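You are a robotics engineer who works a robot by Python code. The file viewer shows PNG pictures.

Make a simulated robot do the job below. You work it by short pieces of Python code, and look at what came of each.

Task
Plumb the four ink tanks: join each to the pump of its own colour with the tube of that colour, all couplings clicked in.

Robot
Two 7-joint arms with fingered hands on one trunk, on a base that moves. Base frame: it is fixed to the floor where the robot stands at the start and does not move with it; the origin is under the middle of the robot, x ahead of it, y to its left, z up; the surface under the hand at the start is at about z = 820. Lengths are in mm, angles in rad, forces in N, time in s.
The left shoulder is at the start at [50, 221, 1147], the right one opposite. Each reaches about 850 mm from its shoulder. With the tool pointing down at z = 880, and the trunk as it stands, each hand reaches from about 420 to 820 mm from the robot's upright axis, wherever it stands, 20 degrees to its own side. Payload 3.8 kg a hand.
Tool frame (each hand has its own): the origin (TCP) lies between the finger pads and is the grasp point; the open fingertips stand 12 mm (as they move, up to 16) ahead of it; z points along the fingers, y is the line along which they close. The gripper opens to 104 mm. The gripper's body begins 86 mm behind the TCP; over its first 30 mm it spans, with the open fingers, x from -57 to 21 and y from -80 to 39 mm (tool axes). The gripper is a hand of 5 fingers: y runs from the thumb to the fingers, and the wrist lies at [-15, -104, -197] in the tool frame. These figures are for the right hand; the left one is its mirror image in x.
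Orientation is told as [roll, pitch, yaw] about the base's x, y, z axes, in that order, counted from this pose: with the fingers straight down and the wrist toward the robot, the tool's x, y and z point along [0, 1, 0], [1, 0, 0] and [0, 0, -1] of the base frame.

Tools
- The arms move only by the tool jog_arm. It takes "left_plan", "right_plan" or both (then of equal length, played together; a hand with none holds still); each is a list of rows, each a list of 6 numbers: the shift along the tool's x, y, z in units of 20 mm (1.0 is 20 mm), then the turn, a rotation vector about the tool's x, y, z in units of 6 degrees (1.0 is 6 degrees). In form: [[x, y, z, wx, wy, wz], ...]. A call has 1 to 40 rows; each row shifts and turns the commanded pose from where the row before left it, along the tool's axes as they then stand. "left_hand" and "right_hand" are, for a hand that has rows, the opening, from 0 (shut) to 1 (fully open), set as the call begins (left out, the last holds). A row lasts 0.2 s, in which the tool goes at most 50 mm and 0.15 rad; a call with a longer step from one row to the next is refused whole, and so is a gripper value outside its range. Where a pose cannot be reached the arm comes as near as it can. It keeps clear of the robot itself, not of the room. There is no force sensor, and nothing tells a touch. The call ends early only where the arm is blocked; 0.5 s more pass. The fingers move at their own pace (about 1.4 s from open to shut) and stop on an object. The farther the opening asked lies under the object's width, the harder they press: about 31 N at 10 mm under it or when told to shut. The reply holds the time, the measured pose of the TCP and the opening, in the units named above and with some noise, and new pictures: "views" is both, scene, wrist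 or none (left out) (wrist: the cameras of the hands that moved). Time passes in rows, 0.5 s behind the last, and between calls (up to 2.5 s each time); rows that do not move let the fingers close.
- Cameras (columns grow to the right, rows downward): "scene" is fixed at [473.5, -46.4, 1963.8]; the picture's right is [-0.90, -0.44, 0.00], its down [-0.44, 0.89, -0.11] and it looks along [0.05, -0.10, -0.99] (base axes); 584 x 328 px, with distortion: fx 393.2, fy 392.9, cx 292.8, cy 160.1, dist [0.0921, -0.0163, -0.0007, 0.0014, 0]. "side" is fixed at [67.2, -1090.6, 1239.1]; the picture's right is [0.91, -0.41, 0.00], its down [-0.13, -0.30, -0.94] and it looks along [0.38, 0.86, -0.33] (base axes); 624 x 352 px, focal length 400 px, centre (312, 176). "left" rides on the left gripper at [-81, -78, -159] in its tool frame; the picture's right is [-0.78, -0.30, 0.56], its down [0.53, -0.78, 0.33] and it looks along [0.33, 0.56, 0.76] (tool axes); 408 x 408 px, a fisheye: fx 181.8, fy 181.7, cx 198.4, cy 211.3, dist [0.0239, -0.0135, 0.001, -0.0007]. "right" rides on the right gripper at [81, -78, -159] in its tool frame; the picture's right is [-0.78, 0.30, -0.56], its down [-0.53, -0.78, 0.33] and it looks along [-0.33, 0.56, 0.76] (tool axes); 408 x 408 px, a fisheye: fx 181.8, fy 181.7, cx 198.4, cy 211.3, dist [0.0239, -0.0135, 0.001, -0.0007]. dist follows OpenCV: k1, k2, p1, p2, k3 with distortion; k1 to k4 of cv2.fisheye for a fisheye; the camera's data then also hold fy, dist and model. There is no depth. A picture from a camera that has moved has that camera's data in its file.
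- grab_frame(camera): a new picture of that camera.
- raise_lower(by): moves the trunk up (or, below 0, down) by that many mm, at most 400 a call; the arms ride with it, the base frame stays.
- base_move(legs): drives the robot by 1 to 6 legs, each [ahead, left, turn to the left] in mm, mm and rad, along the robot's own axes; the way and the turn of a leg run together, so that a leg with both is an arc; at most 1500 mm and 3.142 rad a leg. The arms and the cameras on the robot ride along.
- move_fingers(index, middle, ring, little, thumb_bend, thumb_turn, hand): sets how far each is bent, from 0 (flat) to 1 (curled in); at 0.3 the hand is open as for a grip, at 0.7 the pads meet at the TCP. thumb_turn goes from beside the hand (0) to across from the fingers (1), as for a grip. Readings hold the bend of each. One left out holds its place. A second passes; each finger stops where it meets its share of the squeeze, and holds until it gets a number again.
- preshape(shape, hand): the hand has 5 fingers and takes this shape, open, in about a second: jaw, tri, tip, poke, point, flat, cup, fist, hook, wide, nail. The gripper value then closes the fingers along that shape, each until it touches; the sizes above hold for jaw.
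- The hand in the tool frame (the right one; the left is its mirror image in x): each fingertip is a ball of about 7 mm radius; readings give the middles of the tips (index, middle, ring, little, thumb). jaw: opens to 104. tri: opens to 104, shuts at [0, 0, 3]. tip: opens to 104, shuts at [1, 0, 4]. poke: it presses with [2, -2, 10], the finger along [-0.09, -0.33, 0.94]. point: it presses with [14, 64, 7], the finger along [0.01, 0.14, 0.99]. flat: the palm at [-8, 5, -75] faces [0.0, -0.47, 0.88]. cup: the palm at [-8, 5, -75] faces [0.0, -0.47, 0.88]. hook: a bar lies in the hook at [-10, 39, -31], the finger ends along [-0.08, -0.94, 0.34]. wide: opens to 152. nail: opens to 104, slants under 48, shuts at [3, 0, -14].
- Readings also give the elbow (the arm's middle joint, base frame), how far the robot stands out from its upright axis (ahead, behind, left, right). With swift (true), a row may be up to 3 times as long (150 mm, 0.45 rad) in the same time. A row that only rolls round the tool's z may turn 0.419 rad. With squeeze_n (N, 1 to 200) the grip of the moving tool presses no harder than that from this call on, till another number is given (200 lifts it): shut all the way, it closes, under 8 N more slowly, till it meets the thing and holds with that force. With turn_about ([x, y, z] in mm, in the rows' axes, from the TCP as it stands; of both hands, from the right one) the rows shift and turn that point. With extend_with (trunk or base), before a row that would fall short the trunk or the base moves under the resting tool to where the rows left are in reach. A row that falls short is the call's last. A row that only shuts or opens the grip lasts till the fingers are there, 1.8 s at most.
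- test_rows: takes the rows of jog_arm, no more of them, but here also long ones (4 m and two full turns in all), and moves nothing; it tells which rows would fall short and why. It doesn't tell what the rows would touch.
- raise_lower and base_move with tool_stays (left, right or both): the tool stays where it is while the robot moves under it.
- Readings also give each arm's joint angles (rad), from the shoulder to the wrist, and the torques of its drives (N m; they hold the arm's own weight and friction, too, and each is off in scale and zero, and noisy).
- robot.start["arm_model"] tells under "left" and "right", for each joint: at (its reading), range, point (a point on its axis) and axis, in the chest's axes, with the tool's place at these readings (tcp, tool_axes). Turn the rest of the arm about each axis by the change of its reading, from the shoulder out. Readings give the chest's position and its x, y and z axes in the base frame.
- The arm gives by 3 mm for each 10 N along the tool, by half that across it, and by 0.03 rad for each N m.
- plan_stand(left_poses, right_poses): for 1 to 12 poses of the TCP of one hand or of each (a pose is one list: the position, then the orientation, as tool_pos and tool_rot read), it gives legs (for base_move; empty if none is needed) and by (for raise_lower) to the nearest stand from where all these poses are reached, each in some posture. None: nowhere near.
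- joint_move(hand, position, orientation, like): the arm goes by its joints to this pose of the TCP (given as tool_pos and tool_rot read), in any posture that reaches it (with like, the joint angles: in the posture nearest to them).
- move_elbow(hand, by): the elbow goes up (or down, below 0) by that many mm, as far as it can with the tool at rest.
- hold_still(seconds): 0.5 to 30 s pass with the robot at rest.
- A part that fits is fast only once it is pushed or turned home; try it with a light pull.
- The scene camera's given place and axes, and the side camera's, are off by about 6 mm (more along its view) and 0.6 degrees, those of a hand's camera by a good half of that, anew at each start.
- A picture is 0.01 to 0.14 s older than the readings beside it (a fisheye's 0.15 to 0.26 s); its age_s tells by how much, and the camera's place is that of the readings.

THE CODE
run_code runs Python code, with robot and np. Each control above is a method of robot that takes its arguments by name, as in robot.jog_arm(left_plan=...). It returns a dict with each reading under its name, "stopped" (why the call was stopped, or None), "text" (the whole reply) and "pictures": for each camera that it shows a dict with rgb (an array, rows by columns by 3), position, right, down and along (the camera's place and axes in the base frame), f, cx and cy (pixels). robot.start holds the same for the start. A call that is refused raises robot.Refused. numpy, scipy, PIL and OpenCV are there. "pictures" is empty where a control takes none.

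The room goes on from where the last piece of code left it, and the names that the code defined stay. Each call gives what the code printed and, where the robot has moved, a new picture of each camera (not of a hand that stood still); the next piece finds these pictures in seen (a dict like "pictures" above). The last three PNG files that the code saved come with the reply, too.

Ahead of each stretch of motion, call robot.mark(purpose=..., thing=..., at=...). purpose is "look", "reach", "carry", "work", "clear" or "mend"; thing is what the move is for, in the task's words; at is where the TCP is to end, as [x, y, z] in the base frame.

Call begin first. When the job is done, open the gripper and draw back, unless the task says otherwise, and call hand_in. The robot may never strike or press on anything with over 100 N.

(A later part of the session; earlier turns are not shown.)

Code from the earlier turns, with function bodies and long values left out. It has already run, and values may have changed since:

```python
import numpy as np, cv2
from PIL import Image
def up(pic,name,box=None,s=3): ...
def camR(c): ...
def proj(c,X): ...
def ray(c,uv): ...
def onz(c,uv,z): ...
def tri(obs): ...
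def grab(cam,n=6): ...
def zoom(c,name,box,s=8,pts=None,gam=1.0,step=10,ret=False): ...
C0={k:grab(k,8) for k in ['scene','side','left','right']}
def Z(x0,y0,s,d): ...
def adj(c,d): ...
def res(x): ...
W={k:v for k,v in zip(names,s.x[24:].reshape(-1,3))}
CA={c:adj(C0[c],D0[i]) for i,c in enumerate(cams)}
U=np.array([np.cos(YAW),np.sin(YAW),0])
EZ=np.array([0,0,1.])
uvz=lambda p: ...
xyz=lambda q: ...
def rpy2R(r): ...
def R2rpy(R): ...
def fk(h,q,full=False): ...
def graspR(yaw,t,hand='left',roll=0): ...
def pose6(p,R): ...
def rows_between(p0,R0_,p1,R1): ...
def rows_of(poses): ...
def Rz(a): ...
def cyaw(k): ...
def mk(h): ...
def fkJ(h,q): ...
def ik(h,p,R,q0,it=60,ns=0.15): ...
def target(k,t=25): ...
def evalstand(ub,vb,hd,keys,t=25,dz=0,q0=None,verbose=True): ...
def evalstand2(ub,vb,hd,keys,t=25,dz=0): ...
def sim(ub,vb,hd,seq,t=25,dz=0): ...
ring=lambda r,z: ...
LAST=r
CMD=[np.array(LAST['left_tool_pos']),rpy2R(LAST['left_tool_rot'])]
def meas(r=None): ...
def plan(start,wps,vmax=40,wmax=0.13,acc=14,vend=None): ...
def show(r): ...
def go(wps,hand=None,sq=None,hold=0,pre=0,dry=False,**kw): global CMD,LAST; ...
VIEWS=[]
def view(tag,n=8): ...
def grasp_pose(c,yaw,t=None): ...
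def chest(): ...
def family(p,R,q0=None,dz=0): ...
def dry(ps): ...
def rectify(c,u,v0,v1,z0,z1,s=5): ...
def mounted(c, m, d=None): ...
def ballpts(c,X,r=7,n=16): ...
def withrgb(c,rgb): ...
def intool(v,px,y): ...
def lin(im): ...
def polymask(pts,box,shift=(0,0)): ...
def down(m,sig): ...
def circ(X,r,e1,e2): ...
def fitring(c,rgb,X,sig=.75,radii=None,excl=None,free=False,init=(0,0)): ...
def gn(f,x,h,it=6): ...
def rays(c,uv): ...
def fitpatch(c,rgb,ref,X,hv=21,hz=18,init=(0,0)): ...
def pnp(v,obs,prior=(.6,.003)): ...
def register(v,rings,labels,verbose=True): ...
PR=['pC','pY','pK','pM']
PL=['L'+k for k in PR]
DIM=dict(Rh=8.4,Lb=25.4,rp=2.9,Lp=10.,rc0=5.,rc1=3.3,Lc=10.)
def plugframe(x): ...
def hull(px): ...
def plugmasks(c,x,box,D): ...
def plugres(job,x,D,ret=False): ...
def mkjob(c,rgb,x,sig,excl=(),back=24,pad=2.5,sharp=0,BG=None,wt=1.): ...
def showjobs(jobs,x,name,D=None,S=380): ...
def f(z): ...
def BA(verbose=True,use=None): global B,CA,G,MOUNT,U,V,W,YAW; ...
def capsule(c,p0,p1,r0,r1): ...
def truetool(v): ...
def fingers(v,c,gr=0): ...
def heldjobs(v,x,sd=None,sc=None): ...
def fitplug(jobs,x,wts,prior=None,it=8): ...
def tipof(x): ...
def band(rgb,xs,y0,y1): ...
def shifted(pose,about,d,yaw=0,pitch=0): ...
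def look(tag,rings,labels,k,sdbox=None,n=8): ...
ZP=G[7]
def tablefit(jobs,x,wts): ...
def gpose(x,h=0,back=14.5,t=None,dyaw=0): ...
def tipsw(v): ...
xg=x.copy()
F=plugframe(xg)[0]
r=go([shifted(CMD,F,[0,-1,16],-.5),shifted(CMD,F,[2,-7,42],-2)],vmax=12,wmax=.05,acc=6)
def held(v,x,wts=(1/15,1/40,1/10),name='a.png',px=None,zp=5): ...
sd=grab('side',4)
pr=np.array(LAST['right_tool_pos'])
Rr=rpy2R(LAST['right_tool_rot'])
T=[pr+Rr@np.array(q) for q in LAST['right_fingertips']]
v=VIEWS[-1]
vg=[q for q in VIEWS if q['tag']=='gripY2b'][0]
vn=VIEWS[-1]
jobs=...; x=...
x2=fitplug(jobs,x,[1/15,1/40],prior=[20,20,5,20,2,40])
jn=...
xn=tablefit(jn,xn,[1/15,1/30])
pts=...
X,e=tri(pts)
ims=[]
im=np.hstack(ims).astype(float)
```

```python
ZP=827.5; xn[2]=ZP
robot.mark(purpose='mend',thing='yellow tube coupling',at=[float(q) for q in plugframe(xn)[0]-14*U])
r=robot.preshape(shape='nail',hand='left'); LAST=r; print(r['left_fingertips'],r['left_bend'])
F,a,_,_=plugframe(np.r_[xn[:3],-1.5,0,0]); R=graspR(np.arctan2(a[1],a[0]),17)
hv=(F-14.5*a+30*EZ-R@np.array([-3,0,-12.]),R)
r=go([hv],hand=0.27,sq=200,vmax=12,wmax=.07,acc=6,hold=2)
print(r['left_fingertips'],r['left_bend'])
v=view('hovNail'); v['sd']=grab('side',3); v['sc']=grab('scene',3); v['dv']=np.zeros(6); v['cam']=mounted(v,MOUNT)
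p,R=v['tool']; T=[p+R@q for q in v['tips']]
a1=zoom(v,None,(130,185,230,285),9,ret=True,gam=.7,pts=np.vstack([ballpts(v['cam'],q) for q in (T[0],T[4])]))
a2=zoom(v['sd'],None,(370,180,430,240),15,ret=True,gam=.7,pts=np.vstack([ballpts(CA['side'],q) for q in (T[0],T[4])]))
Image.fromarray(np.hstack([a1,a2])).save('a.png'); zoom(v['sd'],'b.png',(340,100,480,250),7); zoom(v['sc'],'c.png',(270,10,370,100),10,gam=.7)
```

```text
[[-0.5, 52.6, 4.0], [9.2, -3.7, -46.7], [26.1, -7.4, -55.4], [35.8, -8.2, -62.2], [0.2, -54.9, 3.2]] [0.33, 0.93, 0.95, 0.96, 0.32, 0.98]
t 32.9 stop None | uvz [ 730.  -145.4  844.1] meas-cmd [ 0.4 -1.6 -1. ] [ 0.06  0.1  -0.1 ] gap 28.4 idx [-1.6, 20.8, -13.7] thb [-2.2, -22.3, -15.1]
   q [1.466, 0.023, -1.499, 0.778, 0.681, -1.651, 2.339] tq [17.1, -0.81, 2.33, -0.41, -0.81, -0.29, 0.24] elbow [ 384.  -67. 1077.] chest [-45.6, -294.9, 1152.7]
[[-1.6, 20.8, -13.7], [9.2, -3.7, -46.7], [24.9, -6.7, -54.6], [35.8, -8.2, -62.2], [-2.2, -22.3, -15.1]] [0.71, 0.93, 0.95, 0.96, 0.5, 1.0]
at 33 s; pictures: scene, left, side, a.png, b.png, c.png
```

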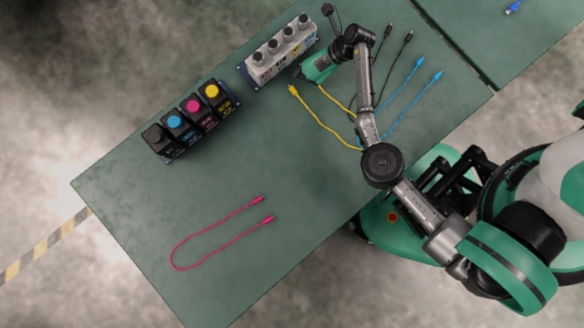

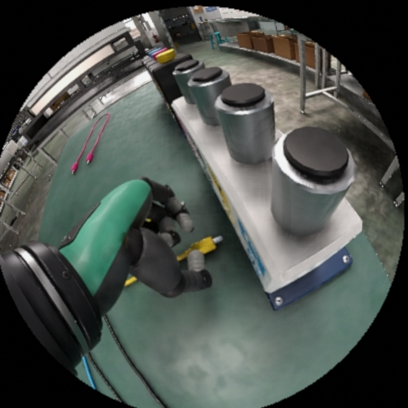

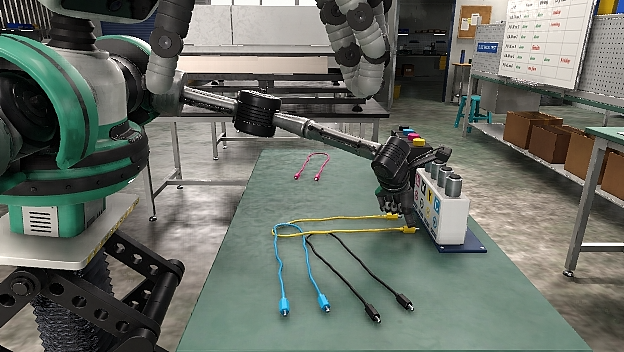

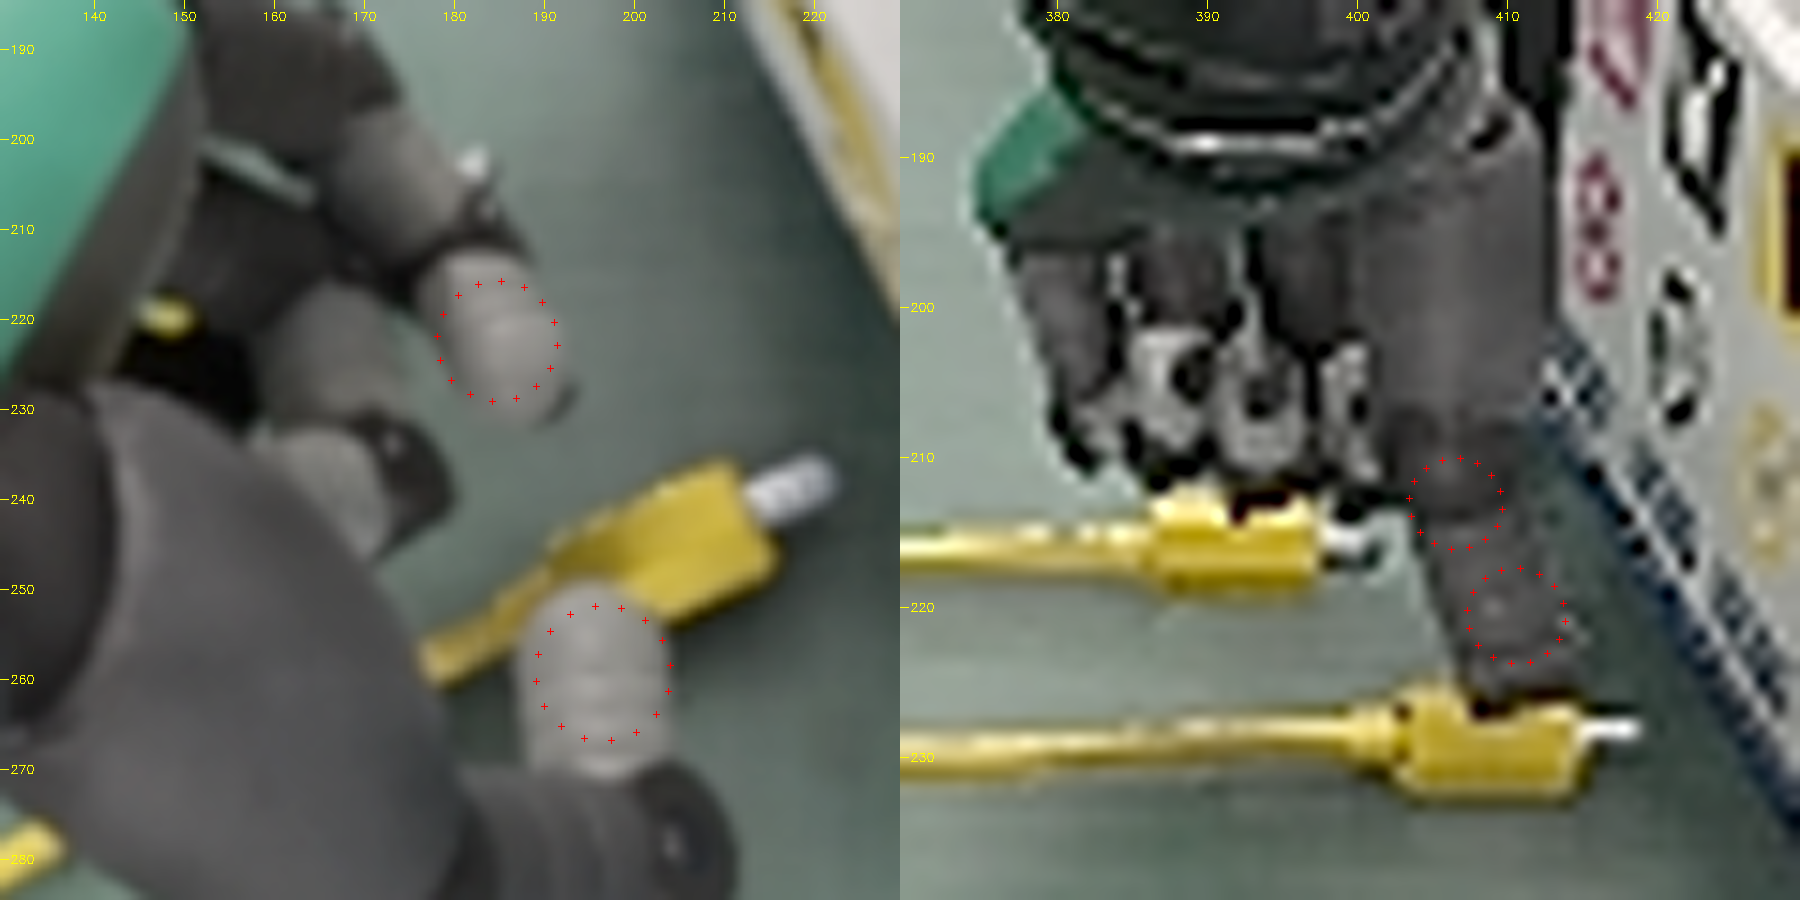

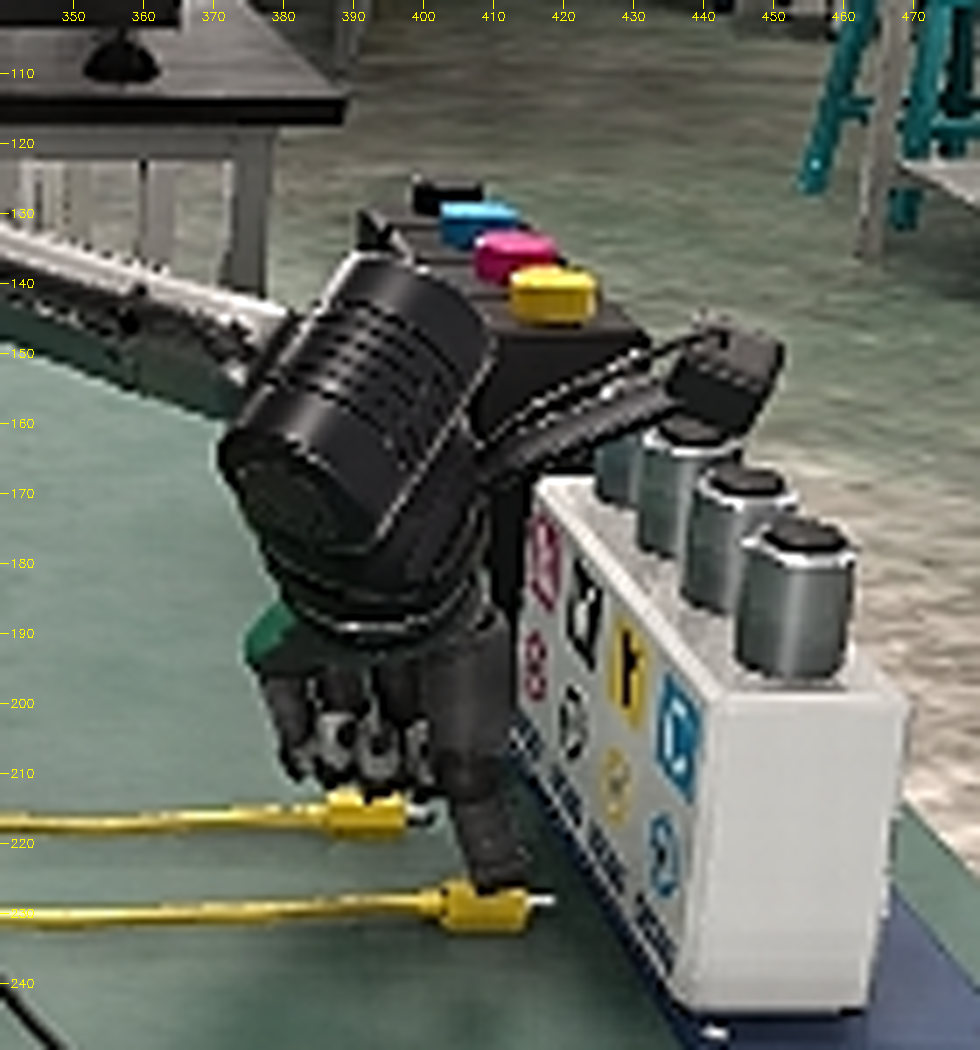

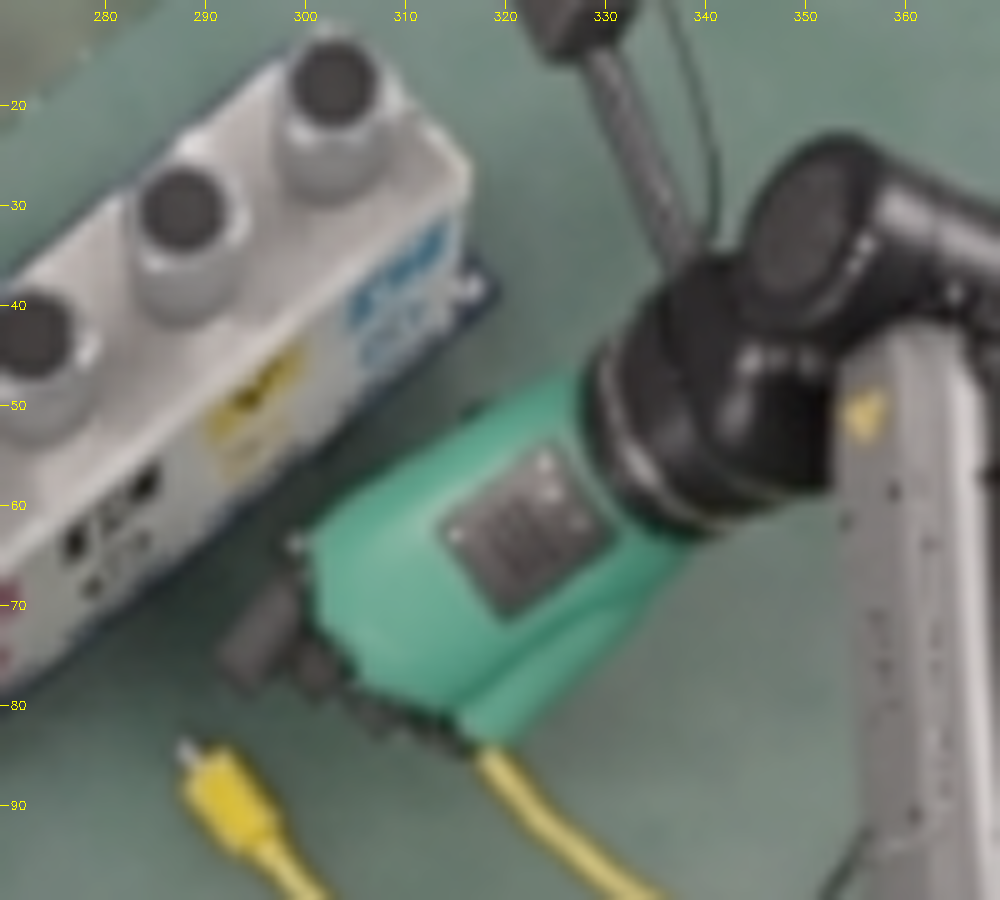

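```python
def toolray(v,px,ax,val):
    c=mounted(v,MOUNT); p,R=v['tool']; o=R.T@(c['position']-p); d=R.T@ray(c,px); return o+d*(val-o[ax])/d[ax]
v=VIEWS[-1]
print('middle DIP disc',toolray(v,(173.5,234),0,1.5))
print('thumb DIP disc',toolray(v,(204.3,279),0,-11.5))
print('index DIP disc',toolray(v,(184,208),0,-10))
print('thumb end',toolray(v,(195.5,249.2),0,-2.2),'index end',toolray(v,(187,231.5),0,-1.6),'index nail corner',toolray(v,(193,229),0,-5.5))
p,R=v['tool']
for nm,px,y in [('mid',(400,214.5),15),('ring',(392,214),15),('little',(382,211),10),('thumbDIP',(409.5,227.3),-40)]:
    c=CA['side']; o=R.T@(c['position']-p); d=R.T@ray(c,px); q=o+d*(y-o[1])/d[1]; print(nm,q.round(1),uvz(p+R@q).round(1))
print('tips',uvz(p+R@v['tips'][0]),uvz(p+R@v['tips'][4]),'cam',uvz(v['cam']['position']))
zoom(v,'a.png',(150,195,225,295),12,gam=.8,step=5)
```

```text
middle DIP disc [  1.5     2.523 -34.606]
thumb DIP disc [-11.5   -46.232 -29.485]
index DIP disc [-10.     31.412 -20.807]
thumb end [ -2.2   -10.73  -10.859] index end [ -1.6     9.108 -14.979] index nail corner [-5.5   11.823 -8.328]
mid [ 14.1  15.  -17.3] [ 711.9 -129.9  856.5]
ring [ 31.4  15.  -23.5] [ 693.5 -129.4  857.5]
little [ 51.9  10.  -39.5] [ 669.2 -133.8  866.8]
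thumbDIP [  5.2 -40.   -9.2] [ 721.2 -185.2  851.4]
tips [ 728.081 -124.586  857.694] [ 727.043 -167.675  859.165] cam [ 761.918 -224.785 1016.451]
at 33 s; pictures: a.png
```

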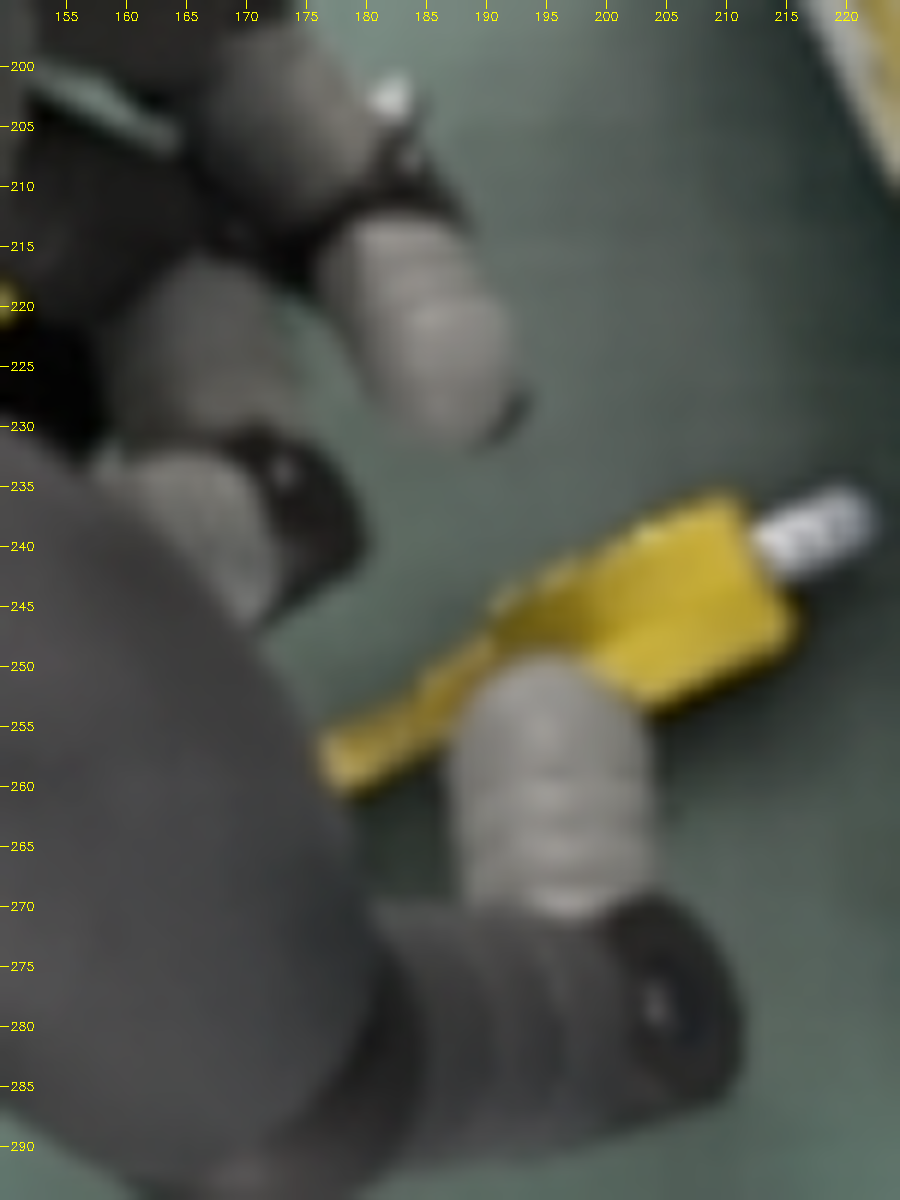

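```python
v=VIEWS[-1]
NP=np.array([-2.3,-0.8,-14.4])
def npose(x,h,back=16.,t=13,roll=1.5,dyaw=0):
    F,a,_,_=plugframe(np.r_[x[:4],0,0]); R=graspR(np.arctan2(a[1],a[0])+np.radians(dyaw),t,roll=roll)
    return F-back*a+h*EZ-R@NP,R
xq=np.r_[743.4,-144.2,ZP,-2,0,0]
r=go([npose(xq,12),npose(xq,1.5)],vmax=9,wmax=.04,acc=4)
def snap(tag,box=(150,195,235,295),sb=(385,195,430,240)):
    v=view(tag); v['sd']=grab('side',3); v['sc']=grab('scene',3); v['dv']=np.zeros(6); v['cam']=mounted(v,MOUNT)
    p,R=v['tool']; T=[p+R@q for q in v['tips']]
    a1=zoom(v,None,box,9,ret=True,gam=.8,pts=np.vstack([ballpts(v['cam'],q) for q in (T[0],T[4])]))
    a2=zoom(v['sd'],None,sb,20,ret=True,gam=.8,step=5)
    Image.fromarray(np.hstack([a1,a2])).save('a.png'); print(tipsw(v),LAST['left_bend']); return v
v=snap('downNail')
```

```text
t 34.3 stop None | uvz [ 728.5 -143.6  814.2] meas-cmd [ 0.  -1.1 -0.3] [-0.12  0.11 -0.06] gap 28.5 idx [-1.6, 20.8, -13.7] thb [-2.2, -22.3, -15.1]
   q [1.435, -0.098, -1.51, 0.541, 0.675, -1.585, 2.244] tq [17.22, -1.53, 1.49, -0.73, -0.76, -0.37, 0.25] elbow [ 380.  -99. 1072.] chest [-45.6, -295.0, 1152.7]
(array([ 727.7, -123.1,  828.4]), array([ 726.4, -166.2,  828.9])) [0.71, 0.93, 0.95, 0.96, 0.5, 1.0]
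at 34 s; pictures: scene, left, side, a.png
```

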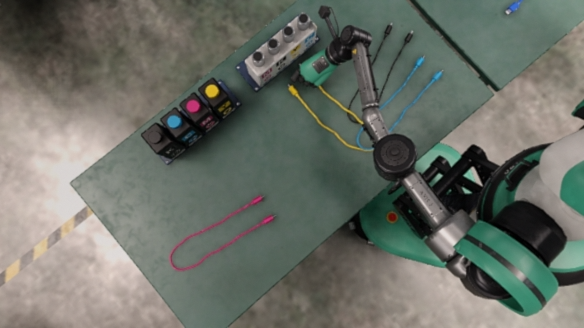

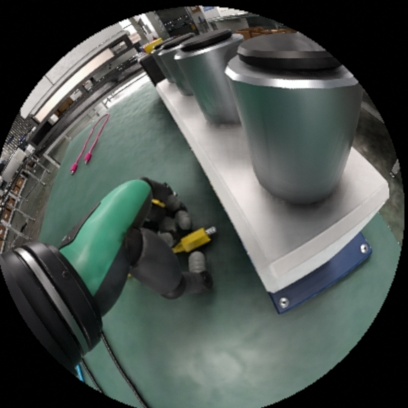

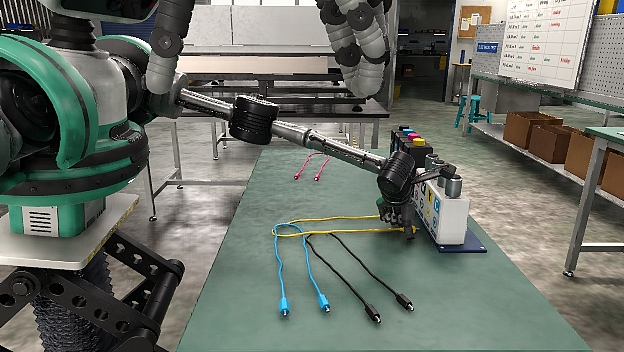

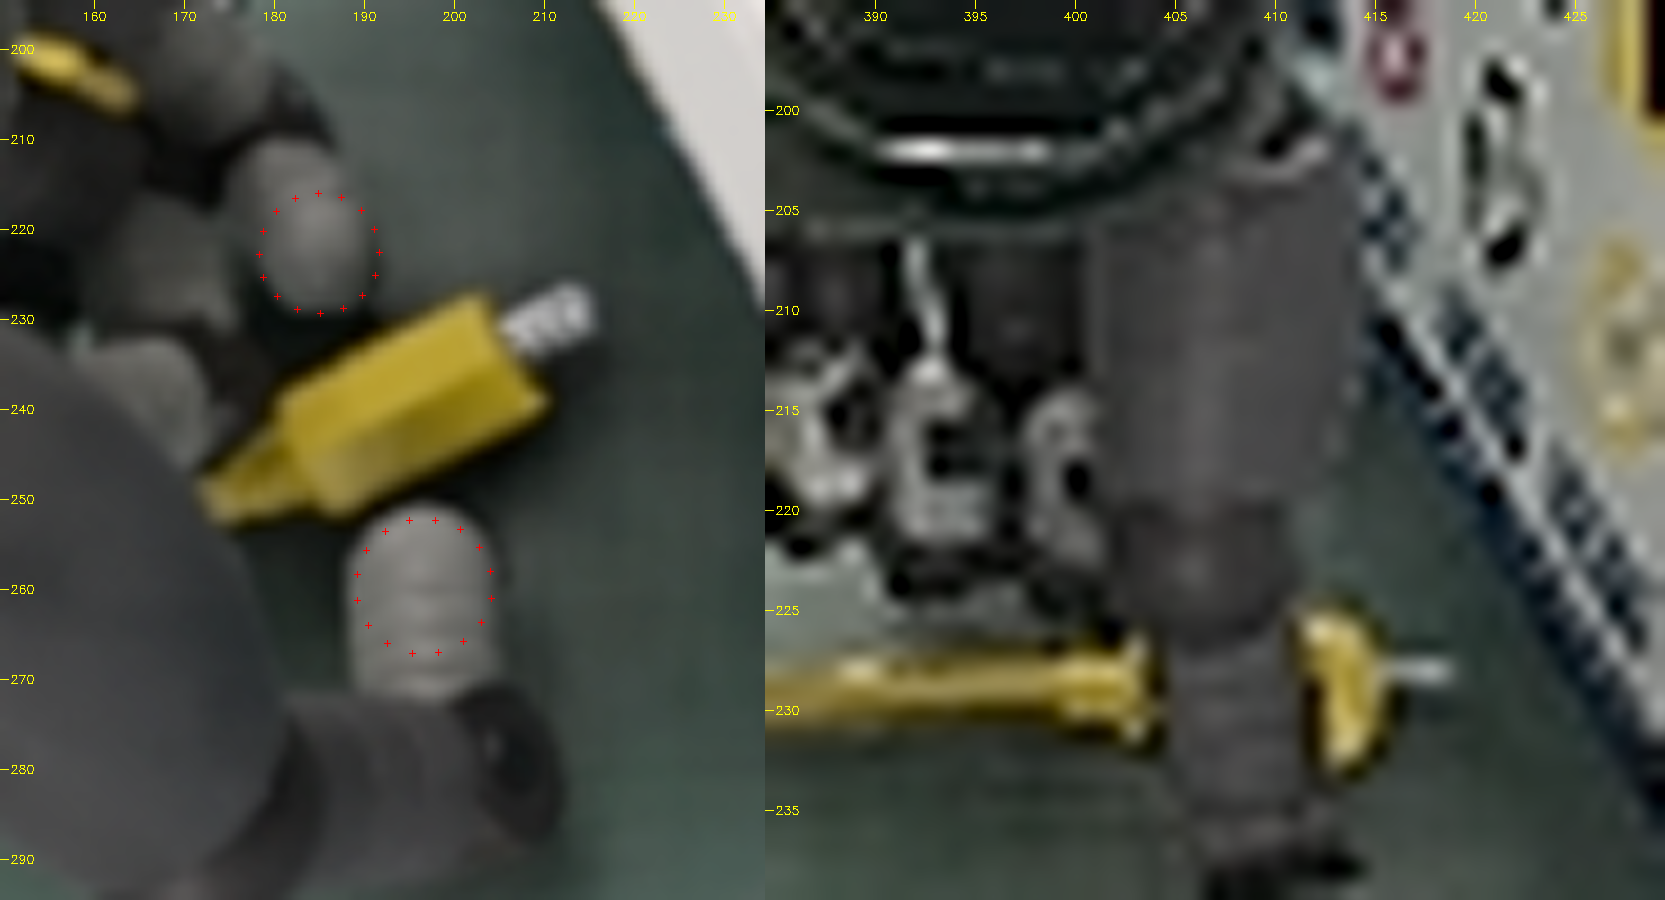

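```python
r=go([],hand=0.0,sq=5,hold=1)
v=snap('gripNail')
```

```text
t 36.0 stop None | uvz [ 728.6 -143.6  814.3] meas-cmd [ 0.2 -1.1 -0.2] [-0.13 -0.    0.05] gap 10.4 idx [-3.1, 11.0, -14.3] thb [-2.8, -15.2, -15.3]
   q [1.435, -0.101, -1.51, 0.536, 0.674, -1.583, 2.243] tq [17.21, -1.45, 1.73, 0.09, -0.53, -0.28, 0.19] elbow [ 379. -104. 1068.] chest [-45.8, -294.8, 1152.7]
(array([ 728.8, -133. ,  829.2]), array([ 727.4, -159.2,  829.5])) [0.74, 0.96, 0.98, 0.99, 0.5, 1.0]
at 36 s; pictures: scene, left, side, a.png
```

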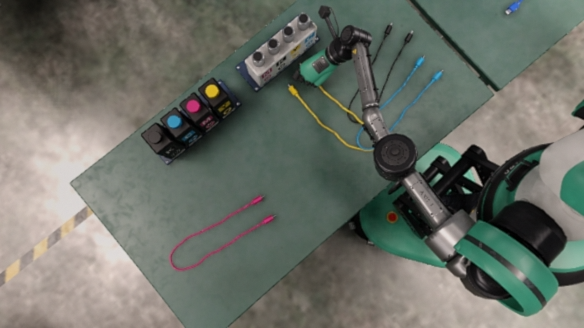

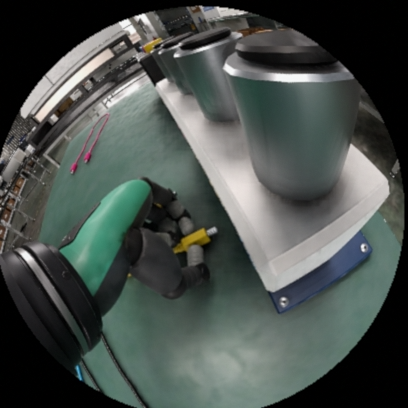

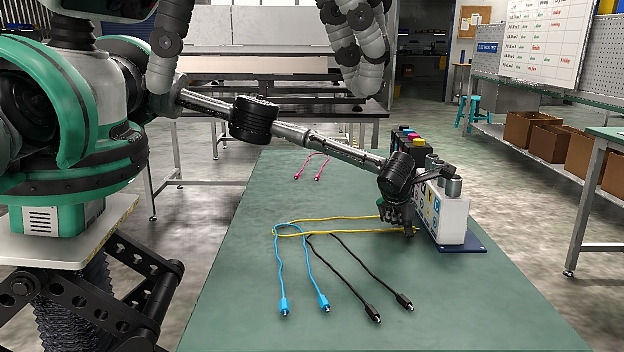

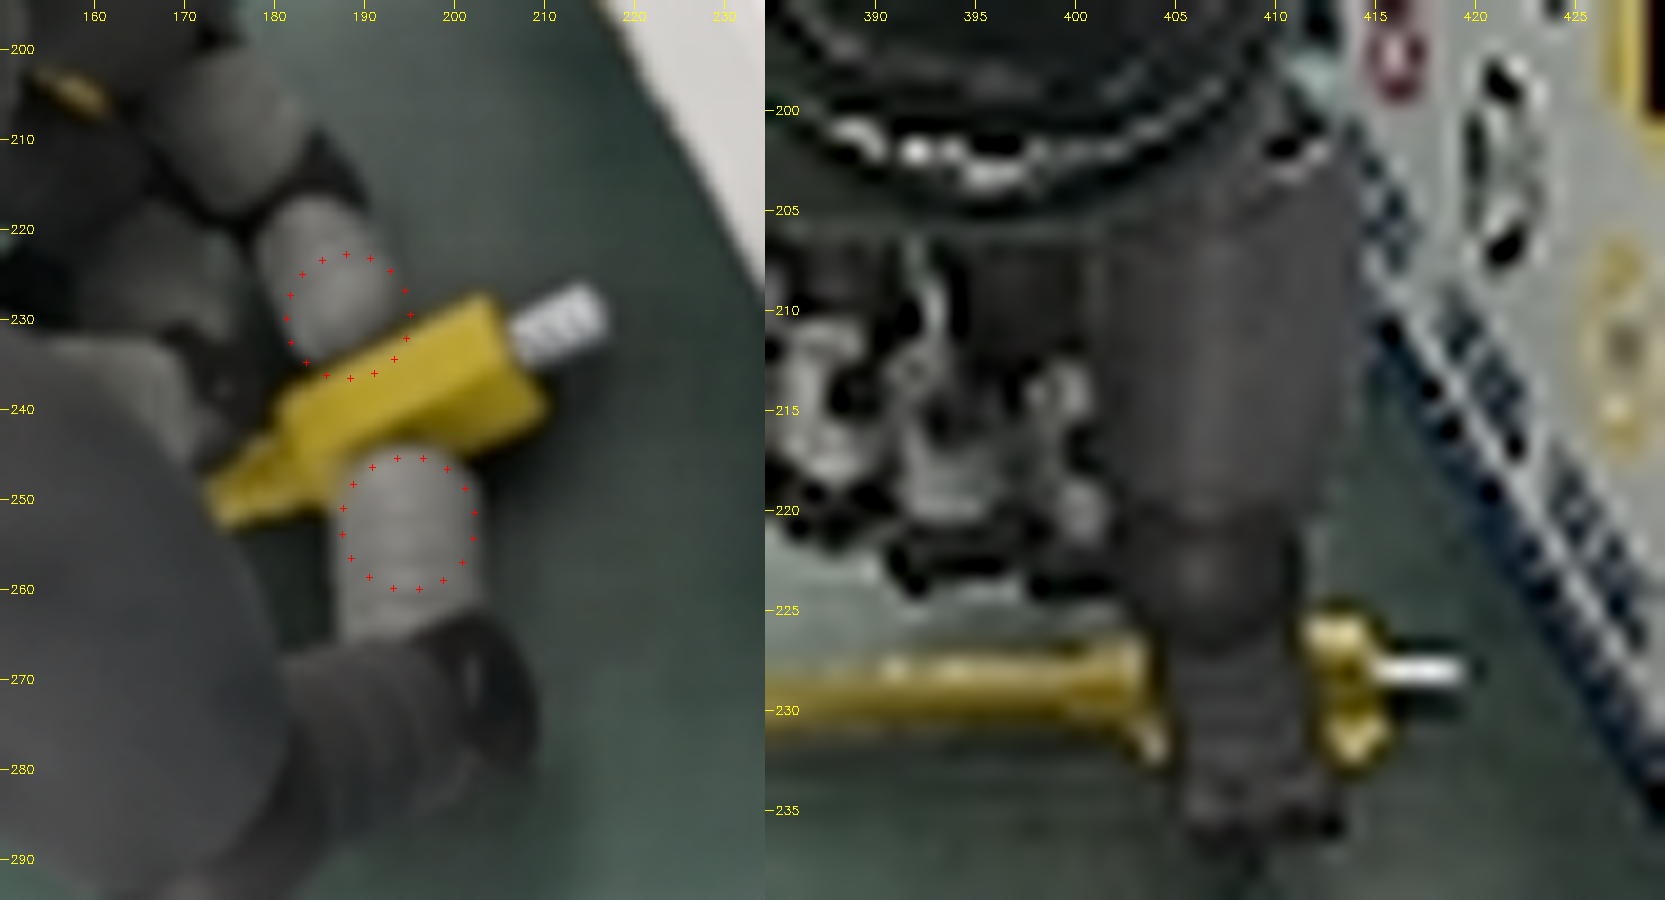

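```python
robot.mark(purpose='carry',thing='yellow tube coupling to the yellow pump',at=[float(q) for q in CMD[0]+xyz([27,3,41])])
r=go([(CMD[0]+12*EZ,CMD[1])],vmax=7,acc=5)
v=snap('liftNail')
```

```text
t 37.1 stop None | uvz [ 728.  -142.3  825. ] meas-cmd [-0.4  0.2 -1.5] [-0.13 -0.   -0.06] gap 9.1 idx [-4.4, 11.1, -13.9] thb [-3.7, -13.7, -14.7]
   q [1.449, -0.075, -1.499, 0.588, 0.675, -1.614, 2.246] tq [17.84, -1.78, 2.06, -0.84, -0.69, -0.35, 0.28] elbow [ 384.  -92. 1069.] chest [-45.6, -294.9, 1152.7]
(array([ 729.6, -131.6,  839.8]), array([ 727.8, -156.4,  839.8])) [0.74, 0.99, 1.0, 1.0, 0.5, 1.0]
at 37 s; pictures: scene, left, side, a.png
```

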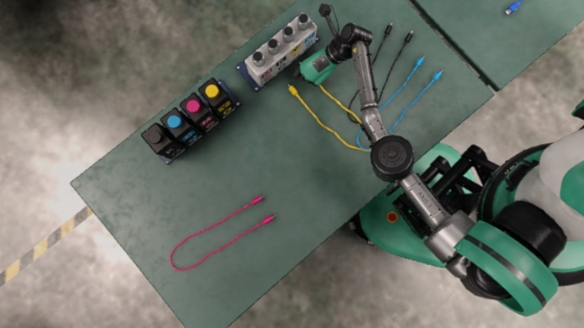

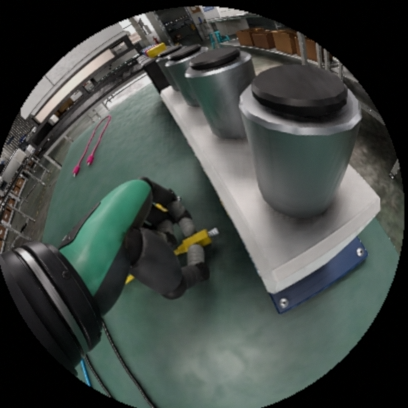

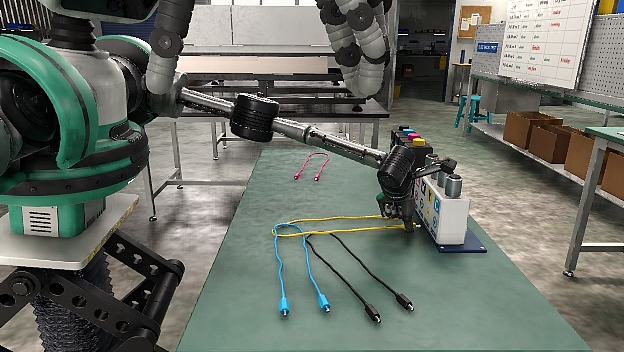

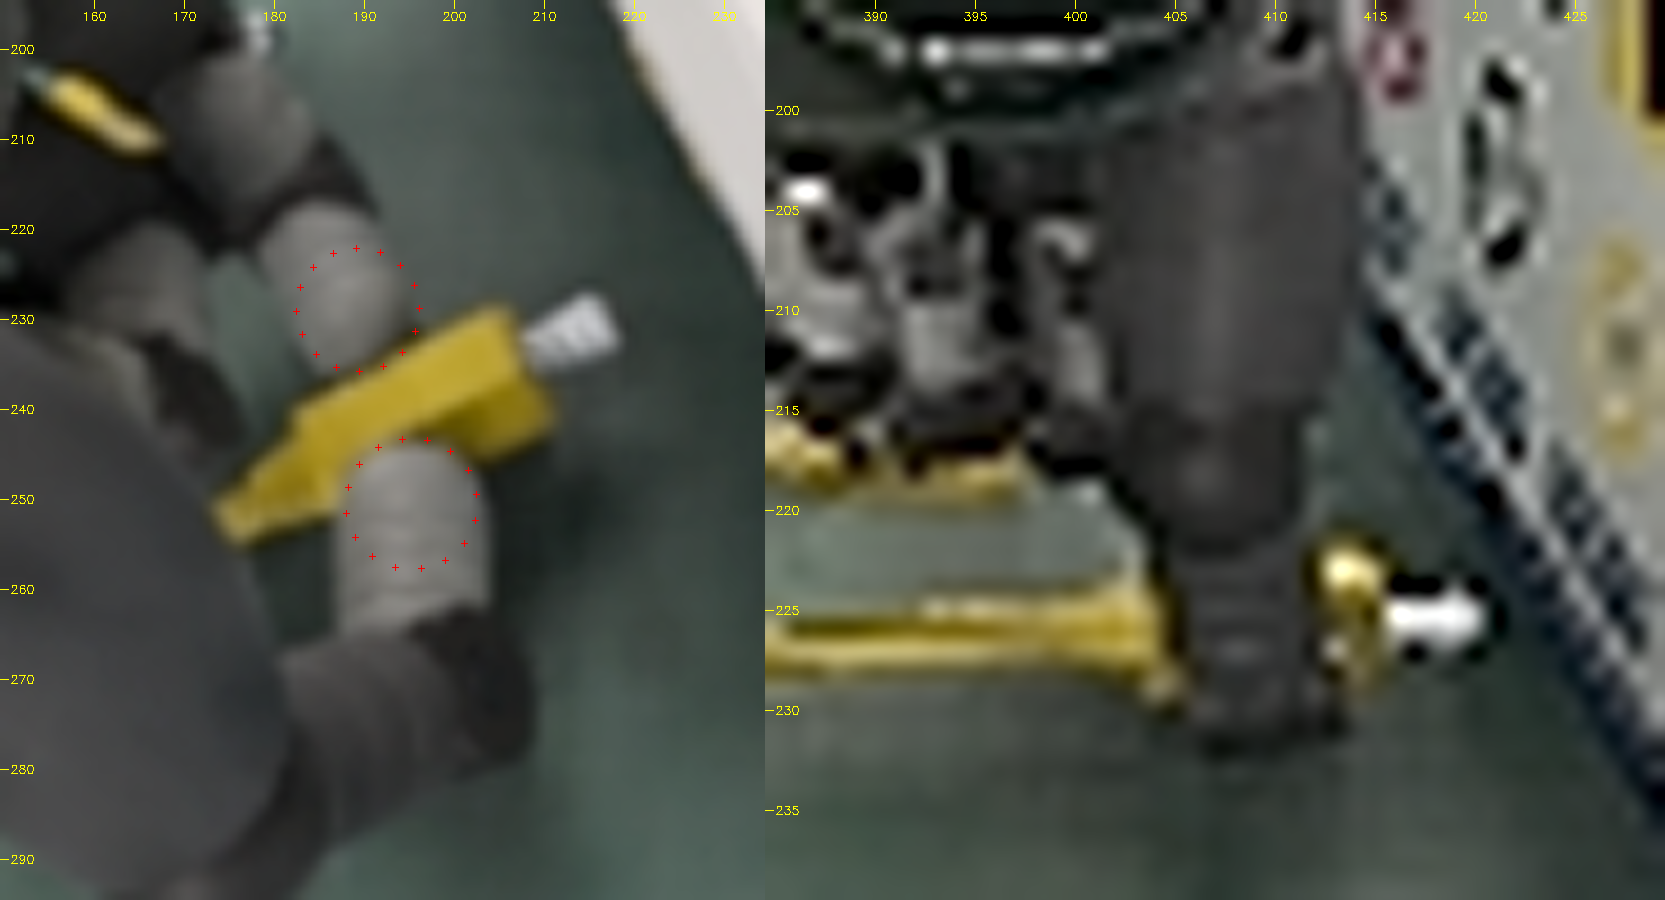

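```python
r=robot.hold_still(seconds=1.0); LAST=r; show(r)
v=snap('liftNail2')
```

```text
t 38.1 stop None | uvz [ 728.  -142.2  824.9] meas-cmd [-0.5  0.3 -1.6] [-0.13 -0.    0.05] gap 9.0 idx [-4.4, 11.1, -13.9] thb [-3.7, -13.7, -14.7]
   q [1.449, -0.075, -1.499, 0.586, 0.675, -1.614, 2.246] tq [17.83, -1.4, 2.08, -0.08, -0.69, -0.3, 0.27] elbow [ 384.  -92. 1069.] chest [-45.6, -294.9, 1152.7]
(array([ 729.5, -131.5,  839.7]), array([ 727.8, -156.2,  839.7])) [0.74, 0.99, 1.0, 1.0, 0.5, 1.0]
at 38 s; pictures: scene, side, a.png
```

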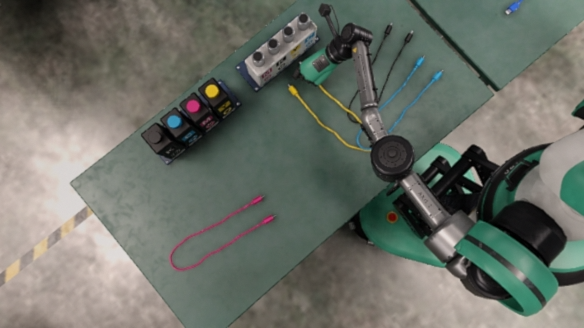

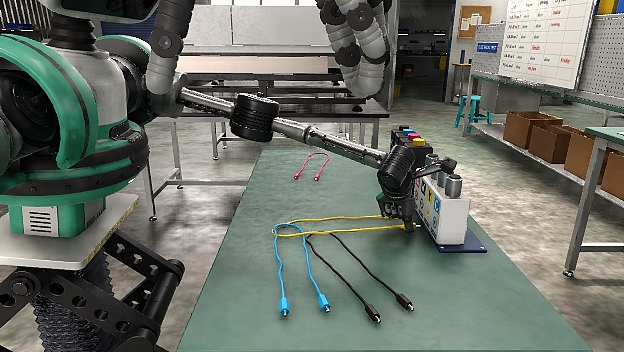

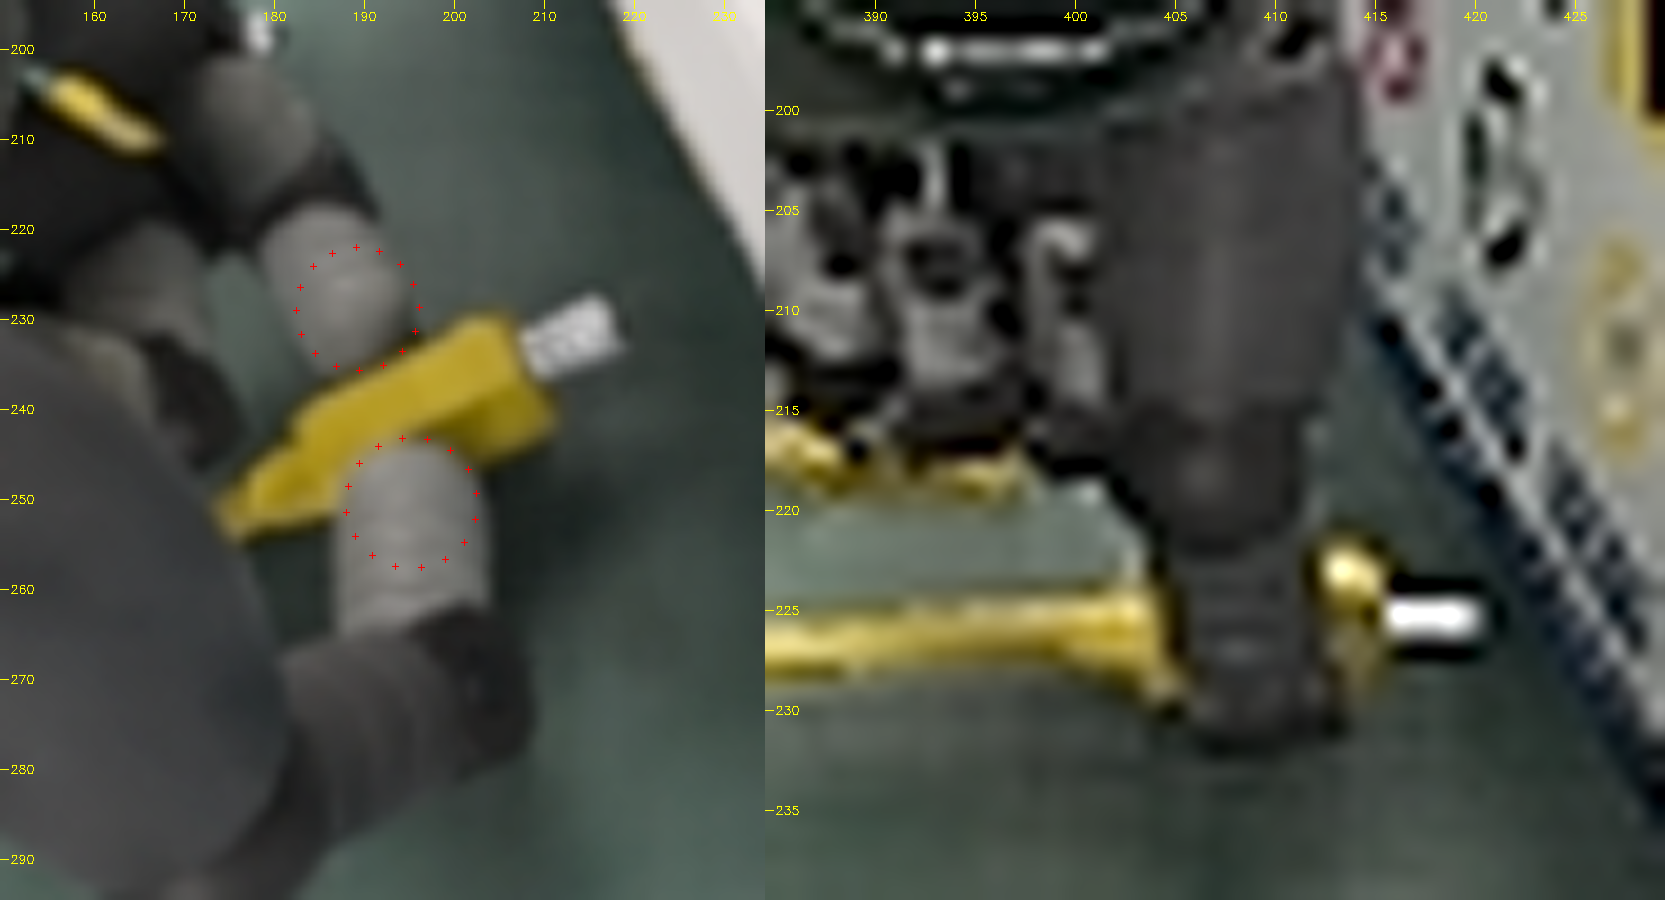

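```python
def fingersN(v,c,gr=0):
    p,R=truetool(v); T=lambda q:p+R@np.array(q,float); i,t=v['tips'][0],v['tips'][4]
    i=np.array([-2.5,i[1],-14.3]); t=np.array([-2.5,t[1],-15.])
    return [capsule(c,T(t),T(t+[0,-19,-6]),8.2+gr,10+gr),capsule(c,T(i),T(i+[0,17,-7]),7.8+gr,9+gr),capsule(c,T(t+[0,-19,-6]),T(t+[0,-22,-45]),10+gr,12+gr),capsule(c,T([10,10,-30]),T([10,-4,-46]),10+gr,9+gr),capsule(c,T([-3,-38,-50]),T([0,-45,-80]),18,20)]
def heldjobs(v,x,sd=None,sc=None):
    J=[mkjob(v['cam'],v['rgb'],x,.72,excl=fingersN(v,v['cam'],.5),back=33,pad=2)]
    if sd is not None:
        f=fingersN(v,CA['side'],0); J.append(mkjob(CA['side'],sd['rgb'],x,.3,excl=[f[0],f[2]],back=33,pad=1.5,sharp=.8,BG=C0['side']['rgb']))
    return J
def intoolplug(v,x):
    p,R=truetool(v); F,a,_,_=plugframe(x); return R.T@(F-p),R.T@a
vd=[q for q in VIEWS if q['tag']=='downNail'][0]
for q,z0 in [(vd,ZP),(VIEWS[-3],ZP),(VIEWS[-2],835),(VIEWS[-1],835)]:
    px={'downNail':(207,233.3),'gripNail':(207.3,233.7)}.get(q['tag'],(208.3,235))
    x=np.r_[uvz(onz(q['cam'],px,z0)),-2,0,0]
    for it in range(2): jobs=heldjobs(q,x,q['sd']); x=fitplug(jobs[:1],x,[1/15],prior=[20,20,.01,20,.01,40],it=5)
    x2=fitplug(jobs,x,[1/15,1/30],prior=[20,20,5,20,5,40]); x3=fitplug(jobs[:1],x,[1/15],prior=[20,20,20,20,20,40])
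    print(q['tag'],'hand',x.round(1),'hand+side',x2.round(1),'hand free',x3.round(1),intoolplug(q,x2)[0].round(1))
showjobs(jobs,x2,'a.png',S=550)
ims=[zoom(q,None,(172,218,222,262),12,ret=True,step=5) for q in VIEWS[-3:]]
Image.fromarray(np.hstack(ims)).save('b.png')
```

```text
downNail hand [ 744.2 -144.9  827.5    1.1    0.     2.1] hand+side [ 744.2 -144.9  827.4    1.     0.2    2.4] hand free [ 743.5 -143.2  824.1    2.    -0.9    1. ] [-18.3  -0.4  -9.4]
gripNail hand [ 745.  -145.5  827.5    1.    -0.     2.9] hand+side [ 745.  -145.5  827.5    1.    -0.     2.9] hand free [ 744.6 -144.   824.7    0.9   -0.1    3.1] [-19.   -1.   -9.2]
liftNail hand [ 745.  -144.7  835.     0.8    0.     2.5] hand+side [ 744.9 -144.3  834.3   -0.     0.4    4.2] hand free [ 745.  -144.7  835.     0.8    0.     2.5] [-18.6  -1.1  -5.3]
liftNail2 hand [ 744.7 -144.9  835.     0.4    0.     4.7] hand+side [ 744.6 -144.5  834.5    0.     0.2    5.3] hand free [ 744.7 -144.5  834.4   -0.3    1.2    5.5] [-18.5  -1.6  -5.6]
at 38 s; pictures: a.png, b.png
```

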